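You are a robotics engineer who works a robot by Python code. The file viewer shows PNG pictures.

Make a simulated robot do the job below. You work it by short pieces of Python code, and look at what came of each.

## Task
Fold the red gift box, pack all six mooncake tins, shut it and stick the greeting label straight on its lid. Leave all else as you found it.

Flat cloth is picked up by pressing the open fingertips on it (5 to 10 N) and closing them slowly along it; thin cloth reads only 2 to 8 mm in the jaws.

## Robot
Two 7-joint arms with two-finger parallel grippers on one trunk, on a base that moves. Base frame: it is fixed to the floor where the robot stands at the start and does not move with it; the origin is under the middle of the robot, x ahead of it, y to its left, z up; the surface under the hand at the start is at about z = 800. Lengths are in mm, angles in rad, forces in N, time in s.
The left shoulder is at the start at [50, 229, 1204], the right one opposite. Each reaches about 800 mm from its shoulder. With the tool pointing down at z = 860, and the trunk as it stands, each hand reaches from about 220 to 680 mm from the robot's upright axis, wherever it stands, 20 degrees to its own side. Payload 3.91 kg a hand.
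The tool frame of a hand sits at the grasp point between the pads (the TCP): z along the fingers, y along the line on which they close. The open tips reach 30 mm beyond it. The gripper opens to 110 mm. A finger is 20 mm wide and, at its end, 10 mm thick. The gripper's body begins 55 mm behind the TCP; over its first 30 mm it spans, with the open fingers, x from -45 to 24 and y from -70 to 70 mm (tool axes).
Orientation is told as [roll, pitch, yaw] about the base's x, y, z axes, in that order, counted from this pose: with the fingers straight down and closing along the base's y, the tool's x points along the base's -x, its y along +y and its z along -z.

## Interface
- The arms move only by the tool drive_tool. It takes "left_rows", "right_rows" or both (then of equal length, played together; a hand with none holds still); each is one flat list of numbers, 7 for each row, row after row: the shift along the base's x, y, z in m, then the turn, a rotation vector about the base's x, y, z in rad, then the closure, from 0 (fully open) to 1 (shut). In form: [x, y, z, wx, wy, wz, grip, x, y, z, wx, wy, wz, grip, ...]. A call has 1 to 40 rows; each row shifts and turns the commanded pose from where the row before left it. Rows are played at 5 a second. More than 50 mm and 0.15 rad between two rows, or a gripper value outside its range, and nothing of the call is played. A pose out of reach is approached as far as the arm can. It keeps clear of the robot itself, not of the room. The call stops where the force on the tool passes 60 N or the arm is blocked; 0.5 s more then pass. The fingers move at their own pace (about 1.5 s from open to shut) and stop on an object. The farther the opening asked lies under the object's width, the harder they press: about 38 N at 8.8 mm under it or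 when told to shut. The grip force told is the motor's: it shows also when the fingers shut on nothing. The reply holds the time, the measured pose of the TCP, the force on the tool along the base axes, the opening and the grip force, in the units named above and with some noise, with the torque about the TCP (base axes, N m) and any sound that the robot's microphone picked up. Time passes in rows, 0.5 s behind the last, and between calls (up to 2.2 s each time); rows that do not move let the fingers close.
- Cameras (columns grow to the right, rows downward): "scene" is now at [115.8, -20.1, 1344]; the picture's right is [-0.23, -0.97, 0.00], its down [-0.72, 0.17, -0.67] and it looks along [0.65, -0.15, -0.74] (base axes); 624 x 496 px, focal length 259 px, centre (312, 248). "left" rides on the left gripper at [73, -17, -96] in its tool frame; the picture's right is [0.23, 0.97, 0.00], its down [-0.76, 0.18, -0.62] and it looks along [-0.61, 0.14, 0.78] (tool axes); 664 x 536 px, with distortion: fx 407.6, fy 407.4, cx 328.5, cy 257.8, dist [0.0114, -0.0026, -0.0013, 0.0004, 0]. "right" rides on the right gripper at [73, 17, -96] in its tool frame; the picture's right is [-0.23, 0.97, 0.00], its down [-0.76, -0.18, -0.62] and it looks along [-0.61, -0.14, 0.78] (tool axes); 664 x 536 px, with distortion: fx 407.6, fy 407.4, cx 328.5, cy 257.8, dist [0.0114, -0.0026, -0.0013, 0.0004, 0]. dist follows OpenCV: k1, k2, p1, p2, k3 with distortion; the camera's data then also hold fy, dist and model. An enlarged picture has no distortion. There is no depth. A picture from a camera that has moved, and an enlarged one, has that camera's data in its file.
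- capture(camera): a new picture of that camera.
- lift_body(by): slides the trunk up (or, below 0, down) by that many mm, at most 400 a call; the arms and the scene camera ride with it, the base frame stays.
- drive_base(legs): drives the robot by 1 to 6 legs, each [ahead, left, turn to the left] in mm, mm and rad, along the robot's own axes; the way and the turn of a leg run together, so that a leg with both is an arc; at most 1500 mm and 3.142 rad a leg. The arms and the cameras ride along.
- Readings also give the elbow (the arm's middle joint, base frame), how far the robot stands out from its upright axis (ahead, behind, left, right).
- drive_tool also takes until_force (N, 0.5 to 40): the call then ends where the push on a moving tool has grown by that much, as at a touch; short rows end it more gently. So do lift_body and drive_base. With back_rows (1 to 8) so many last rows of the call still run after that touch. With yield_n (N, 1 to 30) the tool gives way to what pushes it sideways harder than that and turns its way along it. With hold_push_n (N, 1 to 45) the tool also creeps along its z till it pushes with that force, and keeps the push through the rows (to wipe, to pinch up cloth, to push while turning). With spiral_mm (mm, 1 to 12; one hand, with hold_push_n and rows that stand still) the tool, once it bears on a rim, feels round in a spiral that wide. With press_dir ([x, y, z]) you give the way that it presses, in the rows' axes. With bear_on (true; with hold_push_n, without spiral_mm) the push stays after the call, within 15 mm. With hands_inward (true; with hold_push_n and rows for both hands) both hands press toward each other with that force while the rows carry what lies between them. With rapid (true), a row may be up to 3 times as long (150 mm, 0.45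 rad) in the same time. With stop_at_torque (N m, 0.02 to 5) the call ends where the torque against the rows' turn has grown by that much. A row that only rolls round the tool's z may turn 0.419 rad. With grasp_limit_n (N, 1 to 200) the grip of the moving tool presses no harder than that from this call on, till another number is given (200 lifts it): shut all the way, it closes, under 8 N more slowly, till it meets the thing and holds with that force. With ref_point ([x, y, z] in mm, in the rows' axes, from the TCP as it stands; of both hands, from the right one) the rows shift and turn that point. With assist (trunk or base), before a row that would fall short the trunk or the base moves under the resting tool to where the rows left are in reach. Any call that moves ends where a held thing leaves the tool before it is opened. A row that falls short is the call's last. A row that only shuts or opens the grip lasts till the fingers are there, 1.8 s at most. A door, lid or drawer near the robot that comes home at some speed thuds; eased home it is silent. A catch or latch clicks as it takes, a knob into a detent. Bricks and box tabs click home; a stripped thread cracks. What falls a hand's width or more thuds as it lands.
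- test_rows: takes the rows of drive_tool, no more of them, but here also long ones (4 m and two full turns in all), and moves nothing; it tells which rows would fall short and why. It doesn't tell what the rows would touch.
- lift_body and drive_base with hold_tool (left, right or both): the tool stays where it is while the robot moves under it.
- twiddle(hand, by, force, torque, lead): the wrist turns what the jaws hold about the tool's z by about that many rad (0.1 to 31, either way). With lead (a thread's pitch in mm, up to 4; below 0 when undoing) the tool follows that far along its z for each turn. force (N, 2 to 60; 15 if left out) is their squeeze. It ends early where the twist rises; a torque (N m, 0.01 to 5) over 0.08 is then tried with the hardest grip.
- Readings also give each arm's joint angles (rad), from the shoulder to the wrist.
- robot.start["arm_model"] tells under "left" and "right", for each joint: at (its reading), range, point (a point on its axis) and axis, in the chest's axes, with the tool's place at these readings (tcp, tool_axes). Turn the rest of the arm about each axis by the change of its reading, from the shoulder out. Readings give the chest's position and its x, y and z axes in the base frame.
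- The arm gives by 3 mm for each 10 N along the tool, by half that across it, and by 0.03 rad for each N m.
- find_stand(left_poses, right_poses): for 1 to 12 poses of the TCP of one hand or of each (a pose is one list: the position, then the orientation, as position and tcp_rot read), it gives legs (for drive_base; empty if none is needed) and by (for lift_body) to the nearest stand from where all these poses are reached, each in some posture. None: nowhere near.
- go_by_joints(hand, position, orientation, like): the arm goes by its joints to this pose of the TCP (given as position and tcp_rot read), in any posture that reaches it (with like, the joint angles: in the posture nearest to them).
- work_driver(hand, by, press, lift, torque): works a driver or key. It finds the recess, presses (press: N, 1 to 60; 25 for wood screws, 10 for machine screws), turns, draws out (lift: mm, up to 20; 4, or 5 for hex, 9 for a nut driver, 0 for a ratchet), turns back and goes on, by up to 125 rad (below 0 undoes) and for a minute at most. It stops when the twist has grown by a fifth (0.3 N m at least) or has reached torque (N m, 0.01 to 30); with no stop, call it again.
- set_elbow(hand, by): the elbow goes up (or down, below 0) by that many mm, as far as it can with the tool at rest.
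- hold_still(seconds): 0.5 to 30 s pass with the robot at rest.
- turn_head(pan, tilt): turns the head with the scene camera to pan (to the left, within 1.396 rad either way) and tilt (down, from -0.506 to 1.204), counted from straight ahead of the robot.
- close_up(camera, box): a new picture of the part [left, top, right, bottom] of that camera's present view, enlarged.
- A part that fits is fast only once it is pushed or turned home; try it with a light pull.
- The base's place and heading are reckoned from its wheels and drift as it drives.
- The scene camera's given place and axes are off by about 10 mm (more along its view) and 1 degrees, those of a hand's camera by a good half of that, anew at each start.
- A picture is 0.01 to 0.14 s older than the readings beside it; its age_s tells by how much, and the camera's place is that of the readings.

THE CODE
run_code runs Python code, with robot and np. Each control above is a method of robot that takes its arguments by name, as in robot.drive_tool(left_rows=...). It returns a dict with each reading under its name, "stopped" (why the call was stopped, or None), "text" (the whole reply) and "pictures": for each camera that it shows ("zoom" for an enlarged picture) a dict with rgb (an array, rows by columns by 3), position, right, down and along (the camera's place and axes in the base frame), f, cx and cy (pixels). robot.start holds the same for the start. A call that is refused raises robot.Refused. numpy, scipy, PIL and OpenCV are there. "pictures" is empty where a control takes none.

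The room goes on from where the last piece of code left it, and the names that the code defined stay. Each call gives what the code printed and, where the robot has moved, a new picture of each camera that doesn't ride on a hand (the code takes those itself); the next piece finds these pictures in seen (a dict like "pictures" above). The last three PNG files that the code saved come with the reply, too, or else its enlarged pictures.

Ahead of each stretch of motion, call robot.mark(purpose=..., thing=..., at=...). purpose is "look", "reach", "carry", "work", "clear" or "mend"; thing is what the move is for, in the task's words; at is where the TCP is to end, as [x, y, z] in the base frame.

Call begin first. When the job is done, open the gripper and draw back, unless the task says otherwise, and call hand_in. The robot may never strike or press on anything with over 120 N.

Request:
begin()

```text
The code runs in /workdir/runs/start0.
time_s: 0.0
left_position: [358.1, 415.1, 1059.9]
left_tcp_rot: [-0.001, -0.001, -0.001]
left_wrist_force: [-0.8, 0.4, -0.3]
left_moment: [-0.04, 0.0, -0.02]
left_grip_width: 110.0
left_gripper_force: 0.0
left_joint angles: [1.131, 1.504, -0.96, 2.0, -1.525, 1.738, -2.651]
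left_elbow: [85.1, 537.7, 1199.4]
right_position: [320.1, -268.0, 1099.5]
right_tcp_rot: [0.001, 0.001, 0.002]
right_wrist_force: [-0.2, 0.5, 0.6]
right_moment: [-0.01, 0.03, 0.03]
right_grip_width: 109.8
right_gripper_force: 0.0
right_joint angles: [-0.188, 2.389, 0.253, 2.302, 2.217, -1.059, 0.747]
right_elbow: [112.7, -436.4, 1424.7]
trunk travel left (down, up): [-424.0, 79.0]
robot x, y, heading: [-1.4, -1.6, 0.0]
stands out: [404.0, 295.0, 598.0, 510.0]
chest position: [0.5, -0.3, 1204.4]
chest axes: [[1.0, 0.0, 0.0], [0.0, 1.0, 0.0], [0.0, 0.0, 1.0]]
head pan, tilt: [-0.227, 0.84]
at 0 s; pictures: scene
```

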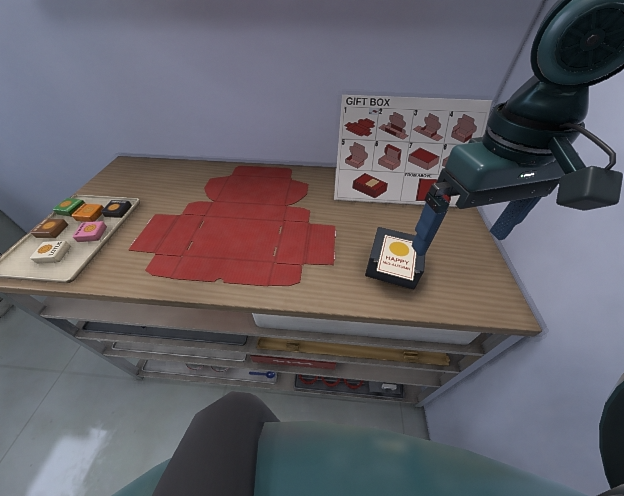

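```python
from PIL import Image
import json
print(robot.start.keys())
for k,v in robot.start.items():
    if k!='pictures': print(k, v)
s=robot.start['pictures']['scene']
print({k:v for k,v in s.items() if k!='rgb'})
r=robot.close_up(camera='scene', box=[330,85,500,215])
print({k:v for k,v in r['pictures']['zoom'].items() if k!='rgb'}, r['pictures']['zoom']['rgb'].shape)
r=robot.close_up(camera='scene', box=[120,150,350,300])
r=robot.close_up(camera='scene', box=[0,180,150,295])
```

```text
dict_keys(['stopped', 'text', 'time_s', 'left_position', 'left_tcp_rot', 'left_wrist_force', 'left_moment', 'left_grip_width', 'left_gripper_force', 'left_joint angles', 'left_elbow', 'right_position', 'right_tcp_rot', 'right_wrist_force', 'right_moment', 'right_grip_width', 'right_gripper_force', 'right_joint angles', 'right_elbow', 'trunk travel left (down, up)', 'robot x, y, heading', 'stands out', 'chest position', 'chest axes', 'head pan, tilt', 'pictures', 'arm_model'])
stopped None
text time_s: 0.0
left_position: [358.1, 415.1, 1059.9]
left_tcp_rot: [-0.001, -0.001, -0.001]
left_wrist_force: [-0.8, 0.4, -0.3]
left_moment: [-0.04, 0.0, -0.02]
left_grip_width: 110.0
left_gripper_force: 0.0
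left_joint angles: [1.131, 1.504, -0.96, 2.0, -1.525, 1.738, -2.651]
left_elbow: [85.1, 537.7, 1199.4]
right_position: [320.1, -268.0, 1099.5]
right_tcp_rot: [0.001, 0.001, 0.002]
right_wrist_force: [-0.2, 0.5, 0.6]
right_moment: [-0.01, 0.03, 0.03]
right_grip_width: 109.8
right_gripper_force: 0.0
right_joint angles: [-0.188, 2.389, 0.253, 2.302, 2.217, -1.059, 0.747]
right_elbow: [112.7, -436.4, 1424.7]
trunk travel left (down, up): [-424.0, 79.0]
robot x, y, heading: [-1.4, -1.6, 0.0]
stands out: [404.0, 295.0, 598.0, 510.0]
chest position: [0.5, -0.3, 1204.4]
chest axes: [[1.0, 0.0, 0.0], [0.0, 1.0, 0.0], [0.0, 0.0, 1.0]]
head pan, tilt: [-0.227, 0.84]
time_s 0.0
left_position [358.1, 415.1, 1059.9]
left_tcp_rot [-0.001, -0.001, -0.001]
left_wrist_force [-0.8, 0.4, -0.3]
left_moment [-0.04, 0.0, -0.02]
left_grip_width 110.0
left_gripper_force 0.0
left_joint angles [1.131, 1.504, -0.96, 2.0, -1.525, 1.738, -2.651]
left_elbow [85.1, 537.7, 1199.4]
right_position [320.1, -268.0, 1099.5]
right_tcp_rot [0.001, 0.001, 0.002]
right_wrist_force [-0.2, 0.5, 0.6]
right_moment [-0.01, 0.03, 0.03]
right_grip_width 109.8
right_gripper_force 0.0
right_joint angles [-0.188, 2.389, 0.253, 2.302, 2.217, -1.059, 0.747]
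right_elbow [112.7, -436.4, 1424.7]
trunk travel left (down, up) [-424.0, 79.0]
robot x, y, heading [-1.4, -1.6, 0.0]
stands out [404.0, 295.0, 598.0, 510.0]
chest position [0.5, -0.3, 1204.4]
chest axes [[1.0, 0.0, 0.0], [0.0, 1.0, 0.0], [0.0, 0.0, 1.0]]
head pan, tilt [-0.227, 0.84]
arm_model {'left': {'at': [1.13132, 1.50465, -0.9608, 2.00015, -1.52472, 1.73835, -2.65081], 'range': [[-1.15192, 2.96706], [-0.40143, 2.56563], [-2.56563, 2.56563], [0.03491, 2.51327], [-2.86234, 2.86234], [-2.00713, 2.00713], [-3.00197, 3.00197]], 'point': [[50.0, 164.6, 0.0], [50.0, 229.0, 0.0], [55.6, 321.8, -2.6], [88.2, 537.2, -5.3], [181.0, 510.3, 11.6], [358.4, 415.6, 45.6], [358.4, 415.6, -9.4]], 'axis': [[0.0, -1.0, 0.0], [0.4255, 0.0, 0.905], [-0.0598, -0.9978, 0.0281], [0.1686, -0.0379, -0.985], [-0.8697, 0.4646, -0.1667], [0.4712, 0.882, -0.0001], [0.0001, 0.0001, 1.0]], 'slides': [False, False, False, False, False, False, False], 'tcp': [358.4, 415.5, -144.4], 'tool_axes': [[-1.0, -0.0001, 0.0001], [-0.0001, 1.0, -0.0001], [-0.0001, -0.0001, -1.0]]}, 'right': {'at': [-0.1885, 2.38901, 0.2529, 2.30174, 2.21622, -1.05959, 0.74665], 'range': [[-1.15192, 2.96706], [-0.40143, 2.56563], [-2.56563, 2.56563], [0.03491, 2.51327], [-2.86234, 2.86234], [-2.00713, 2.00713], [-3.00197, 3.00197]], 'point': [[50.0, -164.6, 0.0], [50.0, -229.0, 0.0], [62.7, -292.6, 66.7], [112.1, -437.2, 222.0], [188.7, -388.1, 185.6], [319.4, -267.3, 85.9], [319.5, -267.3, 30.9]], 'axis': [[0.0, -1.0, 0.0], [-0.9823, 0.0, 0.1874], [0.1368, -0.6835, 0.717], [-0.1218, 0.7067, 0.6969], [0.6407, 0.5923, -0.4886], [0.6789, -0.7343, 0.0001], [0.0006, 0.0004, -1.0]], 'slides': [False, False, False, False, False, False, False], 'tcp': [319.5, -267.2, -104.1], 'tool_axes': [[-1.0, 0.0005, -0.0006], [0.0005, 1.0, 0.0004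], [0.0006, 0.0004, -1.0]]}}
{'position': array([ 115.8,  -20.1, 1344. ]), 'right': array([-0.2257, -0.9742,  0.    ]), 'down': array([-0.7248,  0.1679, -0.6682]), 'along': array([ 0.651 , -0.1508, -0.744 ]), 'f': 259.3, 'cx': 312.0, 'cy': 248.0, 'age_s': 0.05}
{'position': array([ 115.8,  -20.1, 1344. ]), 'right': array([-0.2257, -0.9742,  0.    ]), 'down': array([-0.7248,  0.1679, -0.6682]), 'along': array([ 0.651 , -0.1508, -0.744 ]), 'f': 951.8, 'cx': -66.1, 'cy': 607.7, 'age_s': 0.05} (496, 624, 3)
at 0 s; pictures: 002_zoom.png, 003_zoom.png, 004_zoom.png
```

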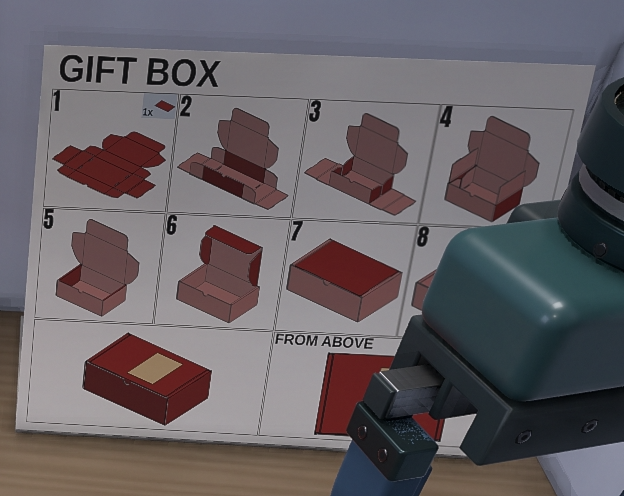

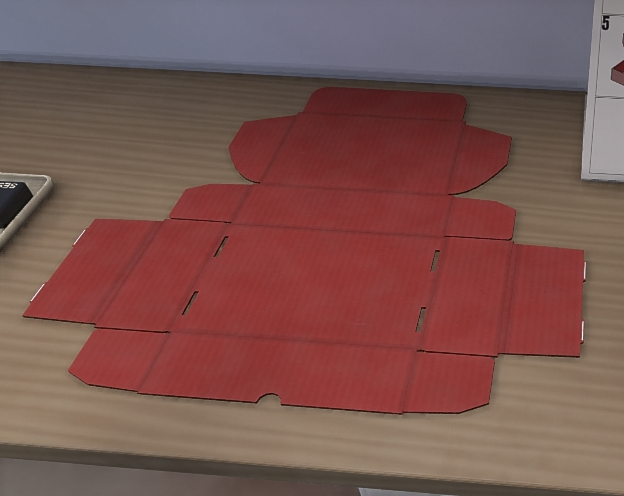

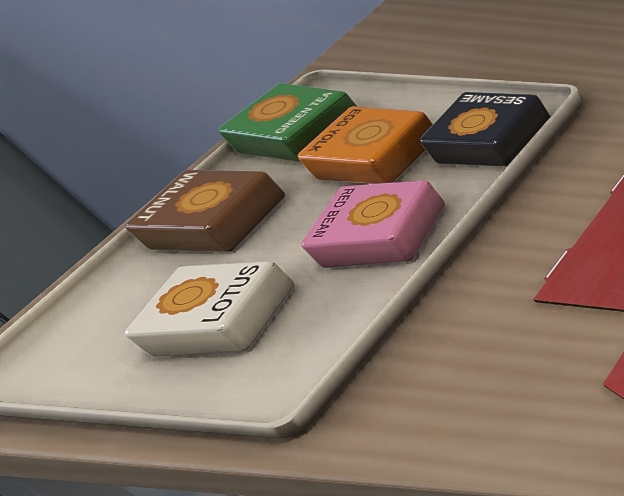

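```python
import cv2
def save(p,name,scale=1):
    im=Image.fromarray(p['rgb'] if isinstance(p,dict) else p)
    if scale!=1: im=im.resize((int(im.width*scale),int(im.height*scale)),Image.LANCZOS)
    im.save(name)
ims=[]
for b in [[340,105,410,145],[405,105,490,150],[338,138,408,175],[400,138,470,180]]:
    r=robot.close_up(camera='scene', box=b); ims.append(r['pictures']['zoom']['rgb'])
save(np.vstack([np.hstack(ims[:2]),np.hstack(ims[2:])]),'card.png')
L=robot.capture(camera='left')['pictures']['left']; R=robot.capture(camera='right')['pictures']['right']
save(L,'L.png'); save(R,'R.png')
print({k:v for k,v in L.items() if k!='rgb'})
print({k:v for k,v in R.items() if k!='rgb'})
```

```text
{'position': array([ 284.9,  398.3, 1155. ]), 'right': array([-2.295e-01,  9.733e-01,  5.000e-04]), 'down': array([0.7615, 0.1792, 0.6228]), 'along': array([ 0.6061,  0.1434, -0.7823]), 'f': 407.6, 'cx': 328.5, 'cy': 257.8, 'fy': 407.4, 'dist': array([ 0.0114, -0.0026, -0.0013,  0.0004,  0.    ]), 'model': 'radial', 'age_s': 0.037}
{'position': array([ 246.3, -251.9, 1195.5]), 'right': array([2.282e-01, 9.736e-01, 1.000e-04]), 'down': array([ 0.7607, -0.1784,  0.6241]), 'along': array([ 0.6077, -0.1424, -0.7814]), 'f': 407.6, 'cx': 328.5, 'cy': 257.8, 'fy': 407.4, 'dist': array([ 0.0114, -0.0026, -0.0013,  0.0004,  0.    ]), 'model': 'radial', 'age_s': 0.046}
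at 0 s; pictures: card.png, L.png, R.png
```

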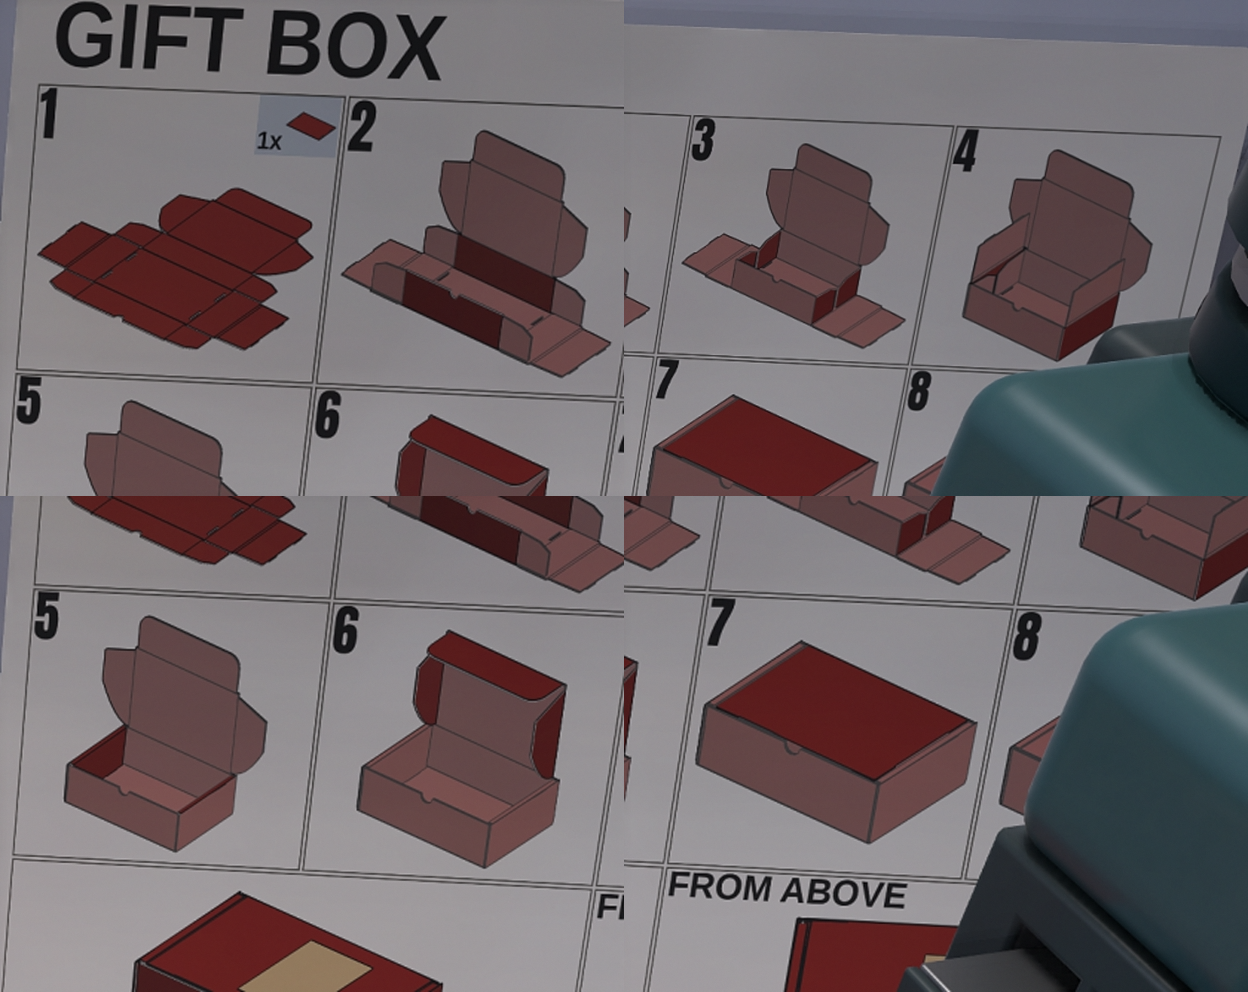

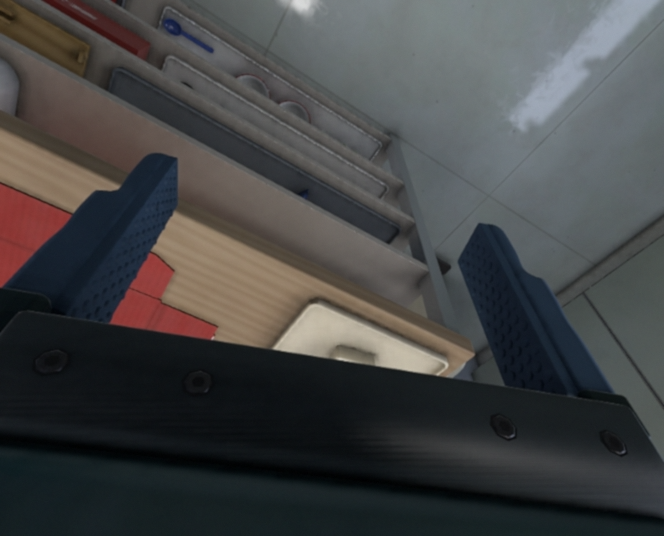

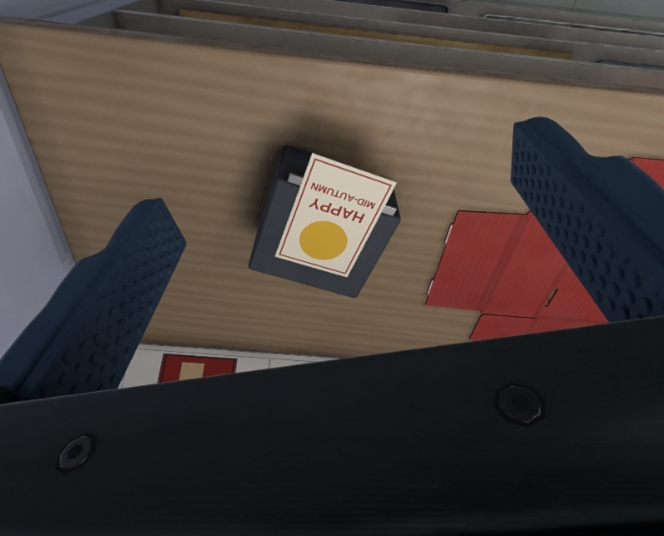

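```python
def ray(p,u,v):
    if 'dist' in p and p.get('dist') is not None and np.any(p['dist']):
        K=np.array([[p['f'],0,p['cx']],[0,p.get('fy',p['f']),p['cy']],[0,0,1]])
        x,y=cv2.undistortPoints(np.array([[[u,v]]],float),K,np.array(p['dist'],float))[0,0]
    else:
        x=(u-p['cx'])/p['f']; y=(v-p['cy'])/p.get('fy',p['f'])
    d=x*np.array(p['right'])+y*np.array(p['down'])+np.array(p['along'])
    return np.array(p['position'],float), d/np.linalg.norm(d)
def bp(p,u,v,z):
    o,d=ray(p,u,v); return o+d*(z-o[2])/d[2]
def proj(p,P):
    P=np.asarray(P,float); q=P-np.array(p['position'])
    z=q@np.array(p['along']); x=q@np.array(p['right'])/z; y=q@np.array(p['down'])/z
    if 'dist' in p and p.get('dist') is not None:
        k1,k2,p1,p2,k3=p['dist']; r2=x*x+y*y; k=1+k1*r2+k2*r2*r2
        x,y=x*k+2*p1*x*y+p2*(r2+2*x*x), y*k+p1*(r2+2*y*y)+2*p2*x*y
    return np.stack([p['cx']+p['f']*x,p['cy']+p.get('fy',p['f'])*y],-1)
def tri(obs):
    A=np.zeros((3,3));b=np.zeros(3)
    for p,u,v in obs:
        o,d=ray(p,u,v); M=np.eye(3)-np.outer(d,d); A+=M;b+=M@o
    X=np.linalg.solve(A,b)
    return X,[np.round(proj(p,X)-[u,v],1) for p,u,v in obs]
def ortho(ps,x0,x1,y0,y1,z,s=2,grid=50):
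    # picture: up = +x, left = +y
    xs=x1-np.arange(int((x1-x0)*s))/s; ys=y1-np.arange(int((y1-y0)*s))/s
    X,Y=np.meshgrid(xs,ys,indexing='ij'); P=np.stack([X,Y,np.full_like(X,z)],-1)
    out=np.zeros(X.shape+(3,),np.uint8)
    if isinstance(ps,dict): ps=[ps]
    for p in ps:
        uv=proj(p,P).astype(np.float32); h,w=p['rgb'].shape[:2]
        m=(uv[...,0]>=0)&(uv[...,0]<w-1)&(uv[...,1]>=0)&(uv[...,1]<h-1)&(((P-p['position'])@p['along'])>0)
        im=cv2.remap(p['rgb'],uv[...,0],uv[...,1],cv2.INTER_CUBIC); out[m]=im[m]
    if grid:
        for x in np.arange(np.ceil(x0/grid)*grid,x1,grid):
            r=int(round((x1-x)*s)); 
            if r<out.shape[0]:
                out[r,::4]=(255,255,0); cv2.putText(out,str(int(x)),(2,r-2),0,0.4,(255,255,255),1)
        for y in np.arange(np.ceil(y0/grid)*grid,y1,grid):
            c=int(round((y1-y)*s)); 
            if c<out.shape[1]:
                out[::4,c]=(255,255,0); cv2.putText(out,str(int(y)),(c+2,12),0,0.4,(255,255,255),1)
    return out
def zoom(cam,box):
    return robot.close_up(camera=cam,box=[int(b) for b in box])['pictures']['zoom']
S0=robot.capture(camera='scene')['pictures']['scene']
tiles=[S0]
for x in range(0,450,100):
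    for y in (150,225):
        tiles.append(zoom('scene',[x,y,x+104,y+83]))
save(ortho(tiles,250,850,-550,750,800,s=1.2),'top.png')
save(ortho(tiles,300,780,-130,420,801,s=2.2),'top2.png')
save(zoom('scene',[350,215,445,300]),'label.png')
```

```text
at 0 s; pictures: top.png, top2.png, label.png
```

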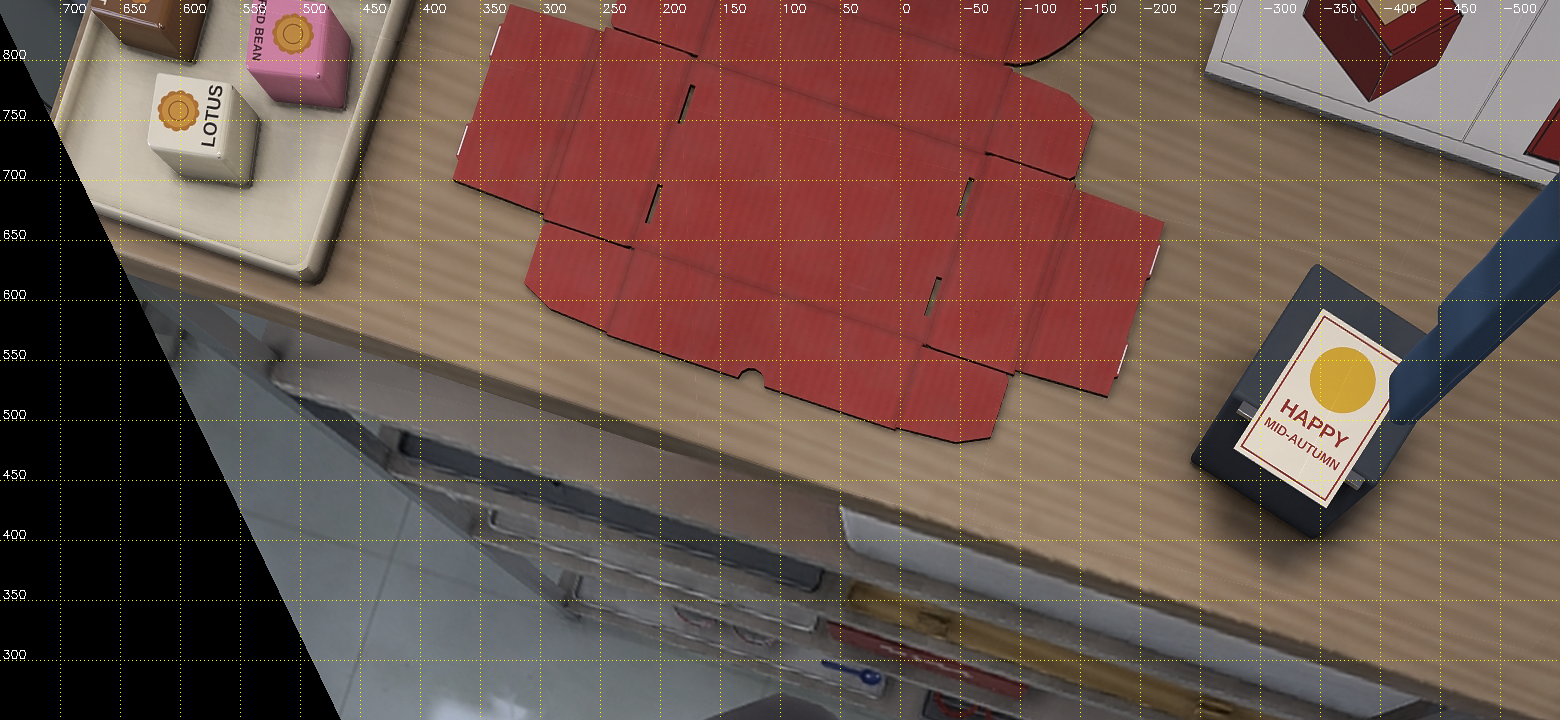

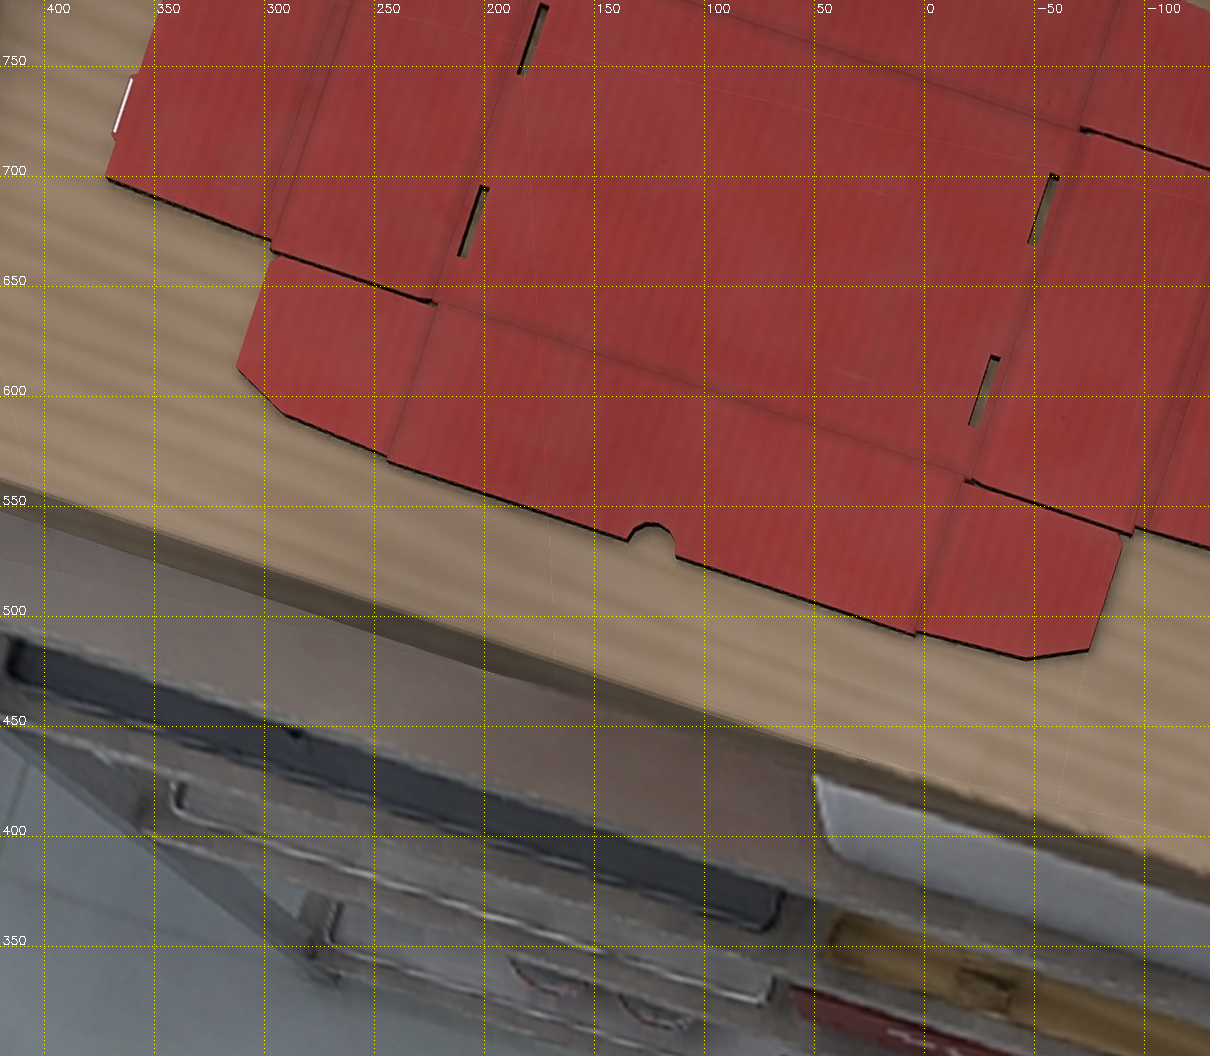

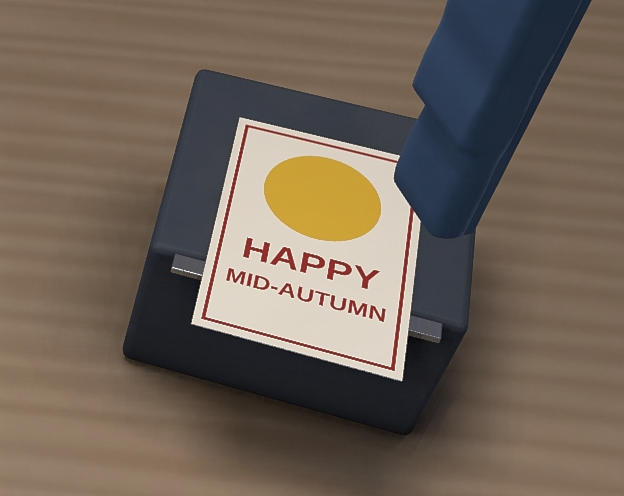

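```python
save(ortho(tiles,300,1250,-650,850,800,s=1.0),'top.png')
zr=zoom('right',[400,180,600,350]); save(zr,'zr.png')
zl=zoom('left',[60,200,260,360]); save(zl,'zl.png')
```

```text
at 0 s; pictures: top.png, zr.png, zl.png
```

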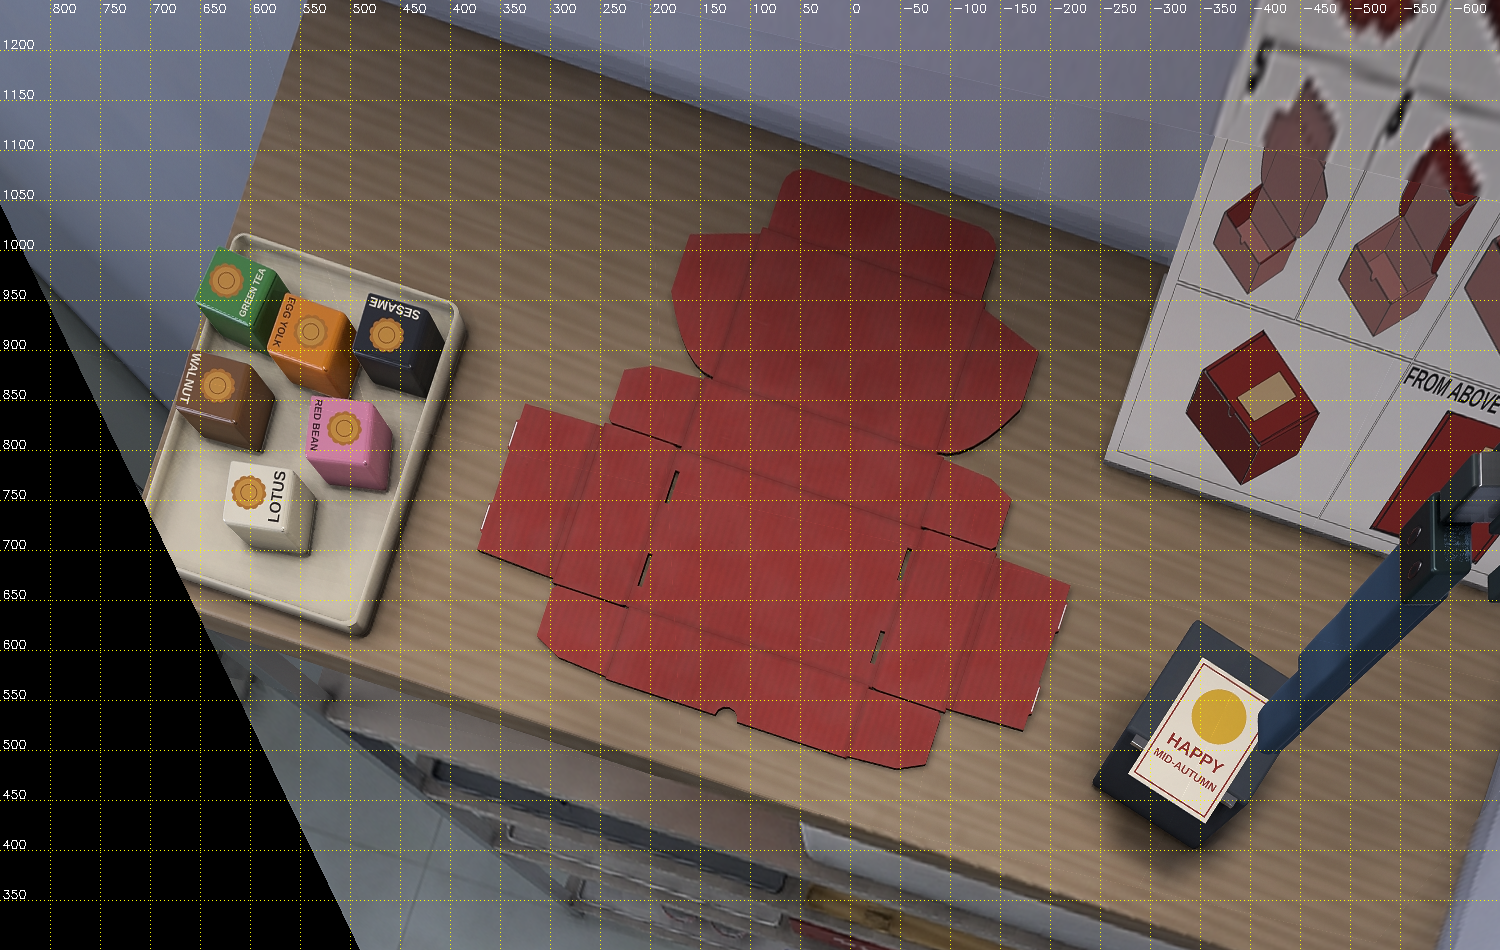

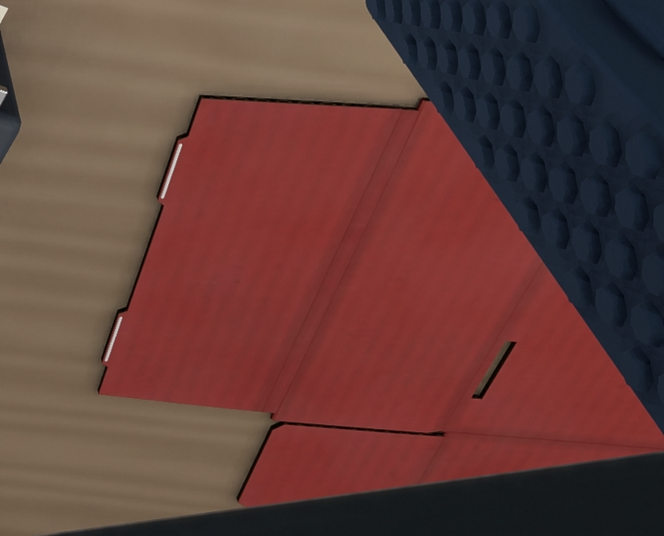

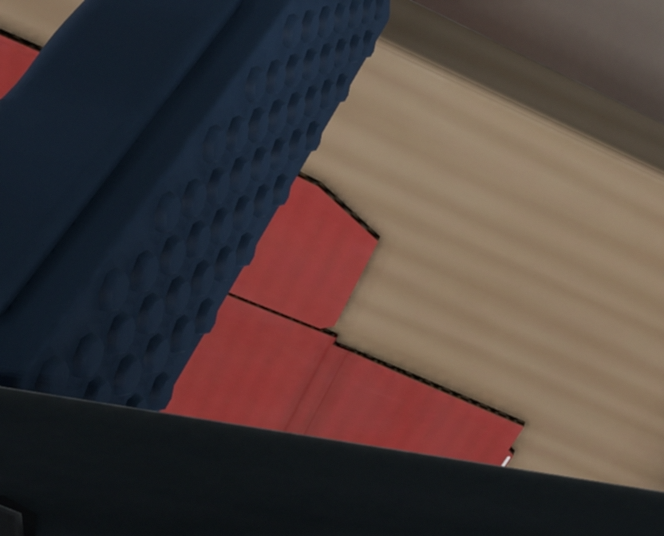

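```python
def sp(x,y,z=800): u,v=proj(S0,[x,y,z]); return (S0,u,v)
for a,b in [(sp(520.5,-173),(zr,200,98)),(sp(665,-219),(zr,100,393)),(sp(699,372),(zl,524,424)),(sp(612,313),(zl,379,238)),(sp(721,-72),(zr,443,433))]:
    print(tri([a,b]), bp(b[0],b[1],b[2],802))
print(zr.keys())
```

```text
(array([ 510.4071007 , -168.93651477,  814.597678  ]), [array([-0.1, -0.2]), array([-0.6, -1.6])]) [ 519.89105878 -166.06571008  802.        ]
(array([ 652.11312977, -214.40100297,  812.05988592]), [array([0. , 0.2]), array([0. , 1.2])]) [ 661.98817451 -213.41769034  802.        ]
(array([673.22317156, 354.4680794 , 824.69045597]), [array([-0. , -0.2]), array([ 0.2, -1.2])]) [700.64445465 351.4475015  802.        ]
(array([598.06558453, 302.49194179, 818.86018313]), [array([-0.2, -0.9]), array([ 1.4, -7.3])]) [617.22268595 297.25597323 802.        ]
(array([711.47916227, -71.21604916, 809.61054801]), [array([-0. , -0.3]), array([-0.4, -1.8])]) [721.87888776 -67.4666106  802.        ]
dict_keys(['position', 'right', 'down', 'along', 'f', 'cx', 'cy', 'age_s', 'rgb'])
at 0 s; pictures: none, as the robot has not moved
```

```python
a=zoom('scene',[400,170,560,297]); b=zoom('right',[90,180,220,285]); c=zoom('right',[490,100,620,205]); d=zoom('left',[440,205,570,310]); e=zoom('left',[80,135,210,240])
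def bright(im,g=0.6): return (255*(im/255.)**g).astype(np.uint8)
save(bright(a['rgb']),'a.png',1.6)
save(bright(np.vstack([np.hstack([b['rgb'],c['rgb']]),np.hstack([e['rgb'],d['rgb']])])),'b.png')
save(np.hstack([zoom('scene',[120,205,215,280])['rgb'],zoom('scene',[255,210,350,290])['rgb']]),'c.png',1.3)
```

```text
at 0 s; pictures: a.png, b.png, c.png
```

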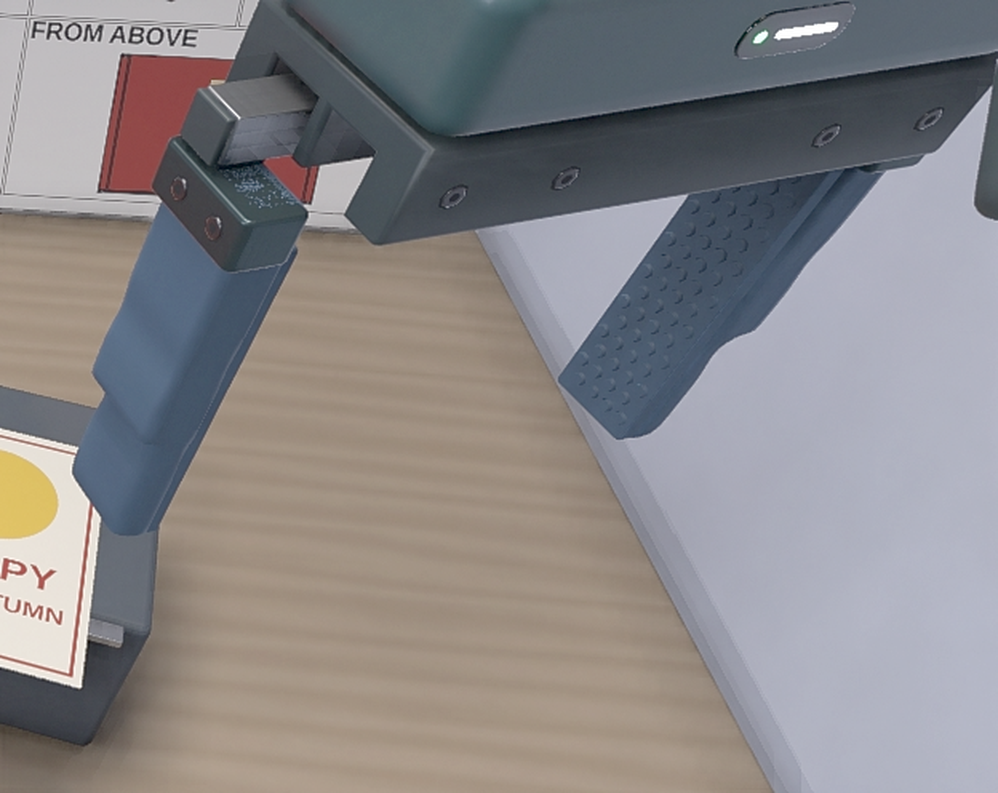

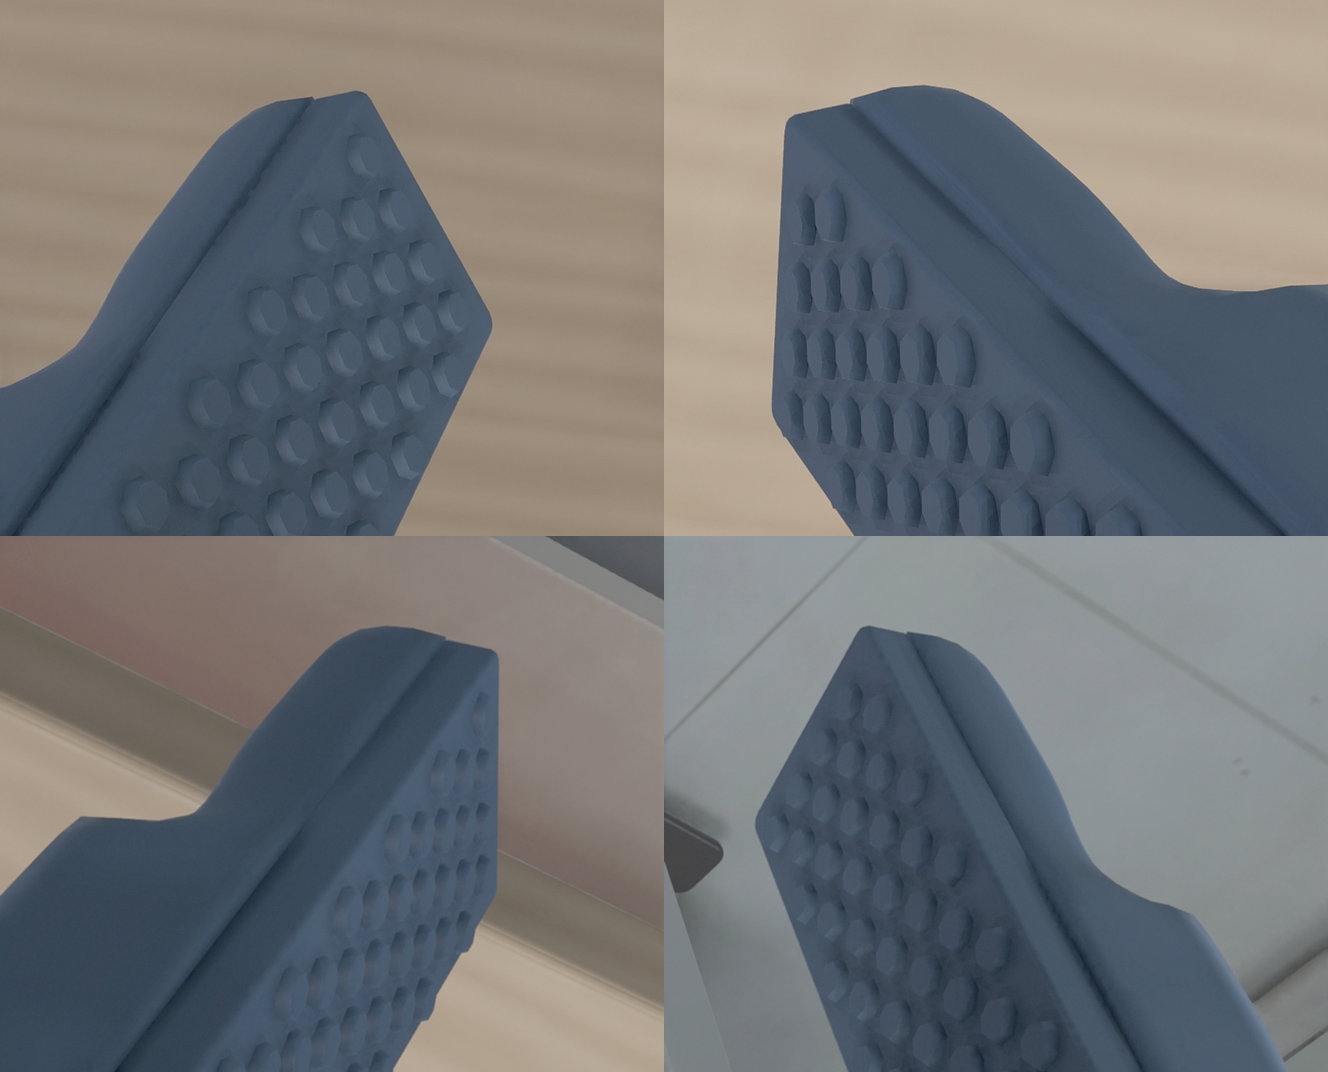

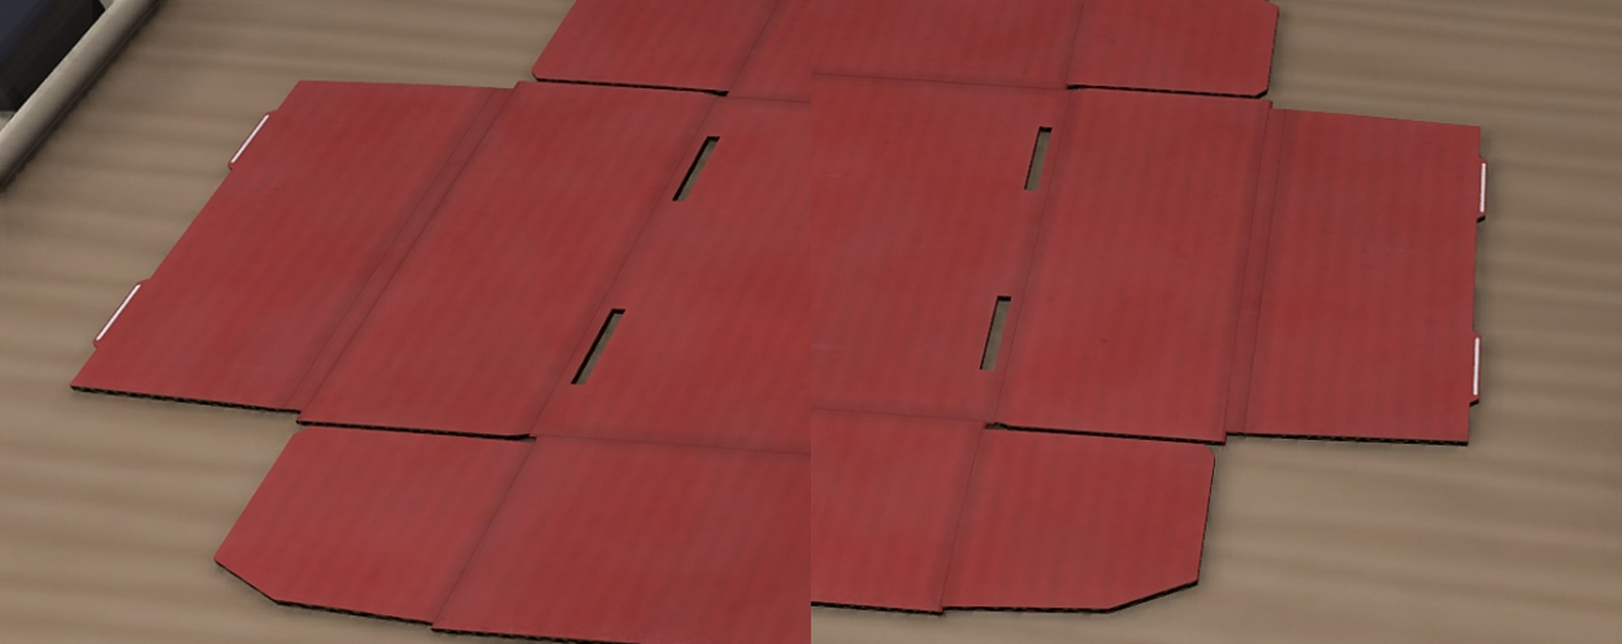

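```python
# extra reference tiles before moving
T0=[zoom('scene',[x,y,x+104,y+83]) for x in (120,190,260) for y in (155,215)]
robot.mark(purpose='reach',thing='red gift box',at=[375,-115,1100])
r=robot.drive_base(legs=[[115,262,-0.314]])
print(r['text'])
```

```text
time_s: 3.0
left_position: [624.4, 515.3, 1061.5]
left_tcp_rot: [0.0, 0.0, -0.325]
left_wrist_force: [0.0, -0.3, -0.1]
left_moment: [0.0, 0.01, 0.01]
left_grip_width: 110.0
left_gripper_force: 0.0
left_joint angles: [1.131, 1.504, -0.96, 2.0, -1.524, 1.738, -2.651]
left_elbow: [408.7, 716.1, 1196.0]
right_position: [371.4, -120.7, 1100.1]
right_tcp_rot: [0.001, -0.001, -0.325]
right_wrist_force: [-0.4, -1.2, -0.9]
right_moment: [0.02, -0.02, 0.01]
right_grip_width: 109.8
right_gripper_force: 0.2
right_joint angles: [-0.188, 2.389, 0.253, 2.302, 2.217, -1.059, 0.747]
right_elbow: [118.4, -215.7, 1426.7]
trunk travel left (down, up): [-424.0, 79.0]
robot x, y, heading: [155.3, 236.8, -0.329]
stands out: [404.0, 295.0, 598.0, 510.0]
chest position: [152.6, 236.0, 1204.1]
chest axes: [[0.9481, -0.3181, 0.0002], [0.3181, 0.9481, 0.0005], [-0.0004, -0.0004, 1.0]]
head pan, tilt: [-0.229, 0.84]
at 3 s; pictures: scene, 035_zoom.png, 036_zoom.png, 037_zoom.png
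```

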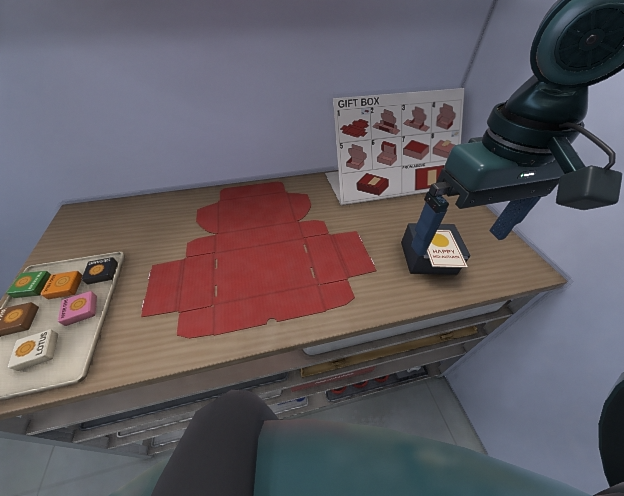

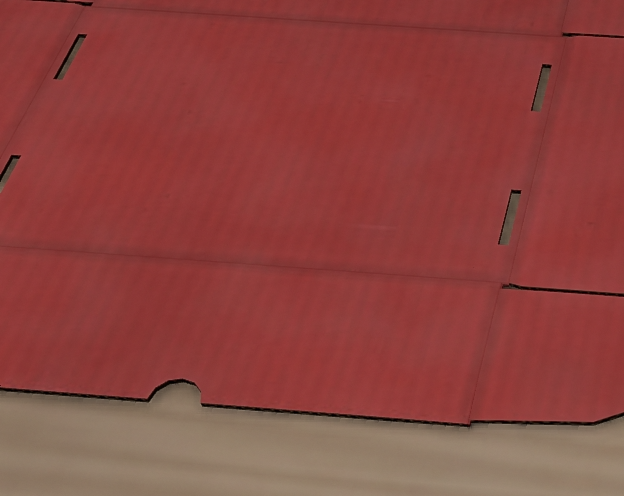

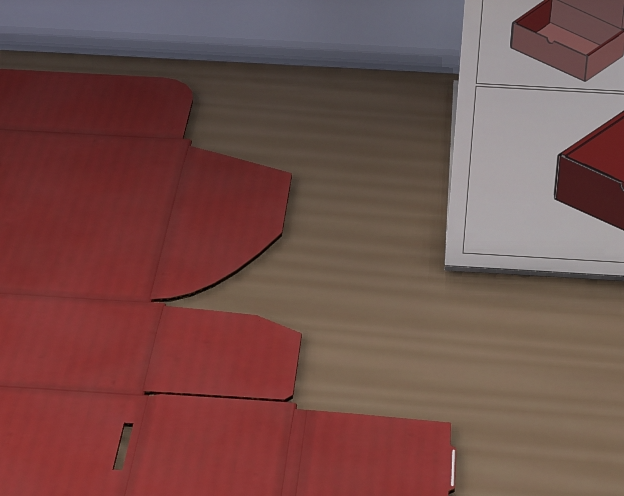

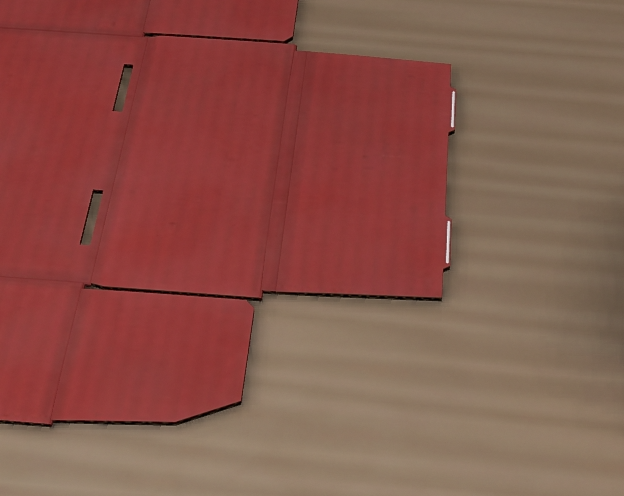

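```python
from scipy.spatial.transform import Rotation as Rot
TH=-0.3237; OW=np.array([152.6,236.0,0]); RW=Rot.from_euler('z',TH).as_matrix()
def toW(P): return (np.asarray(P,float)-OW)@RW
def toB(P): return np.asarray(P,float)@RW.T+OW
def picW(p):
    q=dict(p); q['position']=toW(p['position'])
    for k in('right','down','along'): q[k]=np.array(p[k])@RW
    return q
def zoomW(cam,box): return picW(zoom(cam,box))
def capW(cam): return picW(robot.capture(camera=cam)['pictures'][cam])
S1=capW('scene')
T1=[zoomW('scene',[x,y,x+104,y+83]) for x in (130,210,290) for y in (170,225,275)]
TT1=[zoomW('scene',[x,y,x+104,y+83]) for x in (0,60) for y in (240,290,330)]+[zoomW('scene',[385,205,489,288])]
T0W=[picW(p) for p in tiles+T0]
o1=ortho([S1]+TT1+T1,330,980,-330,330,812,s=2); o0=ortho(T0W,330,980,-330,330,812,s=2)
save(o1,'o1.png'); save(o0,'o0.png')
save(np.hstack([zoom('scene',[395,125,475,200])['rgb'],zoom('scene',[340,160,410,210])['rgb']]),'card2.png',1.3)
```

```text
at 3 s; pictures: o1.png, o0.png, card2.png
```

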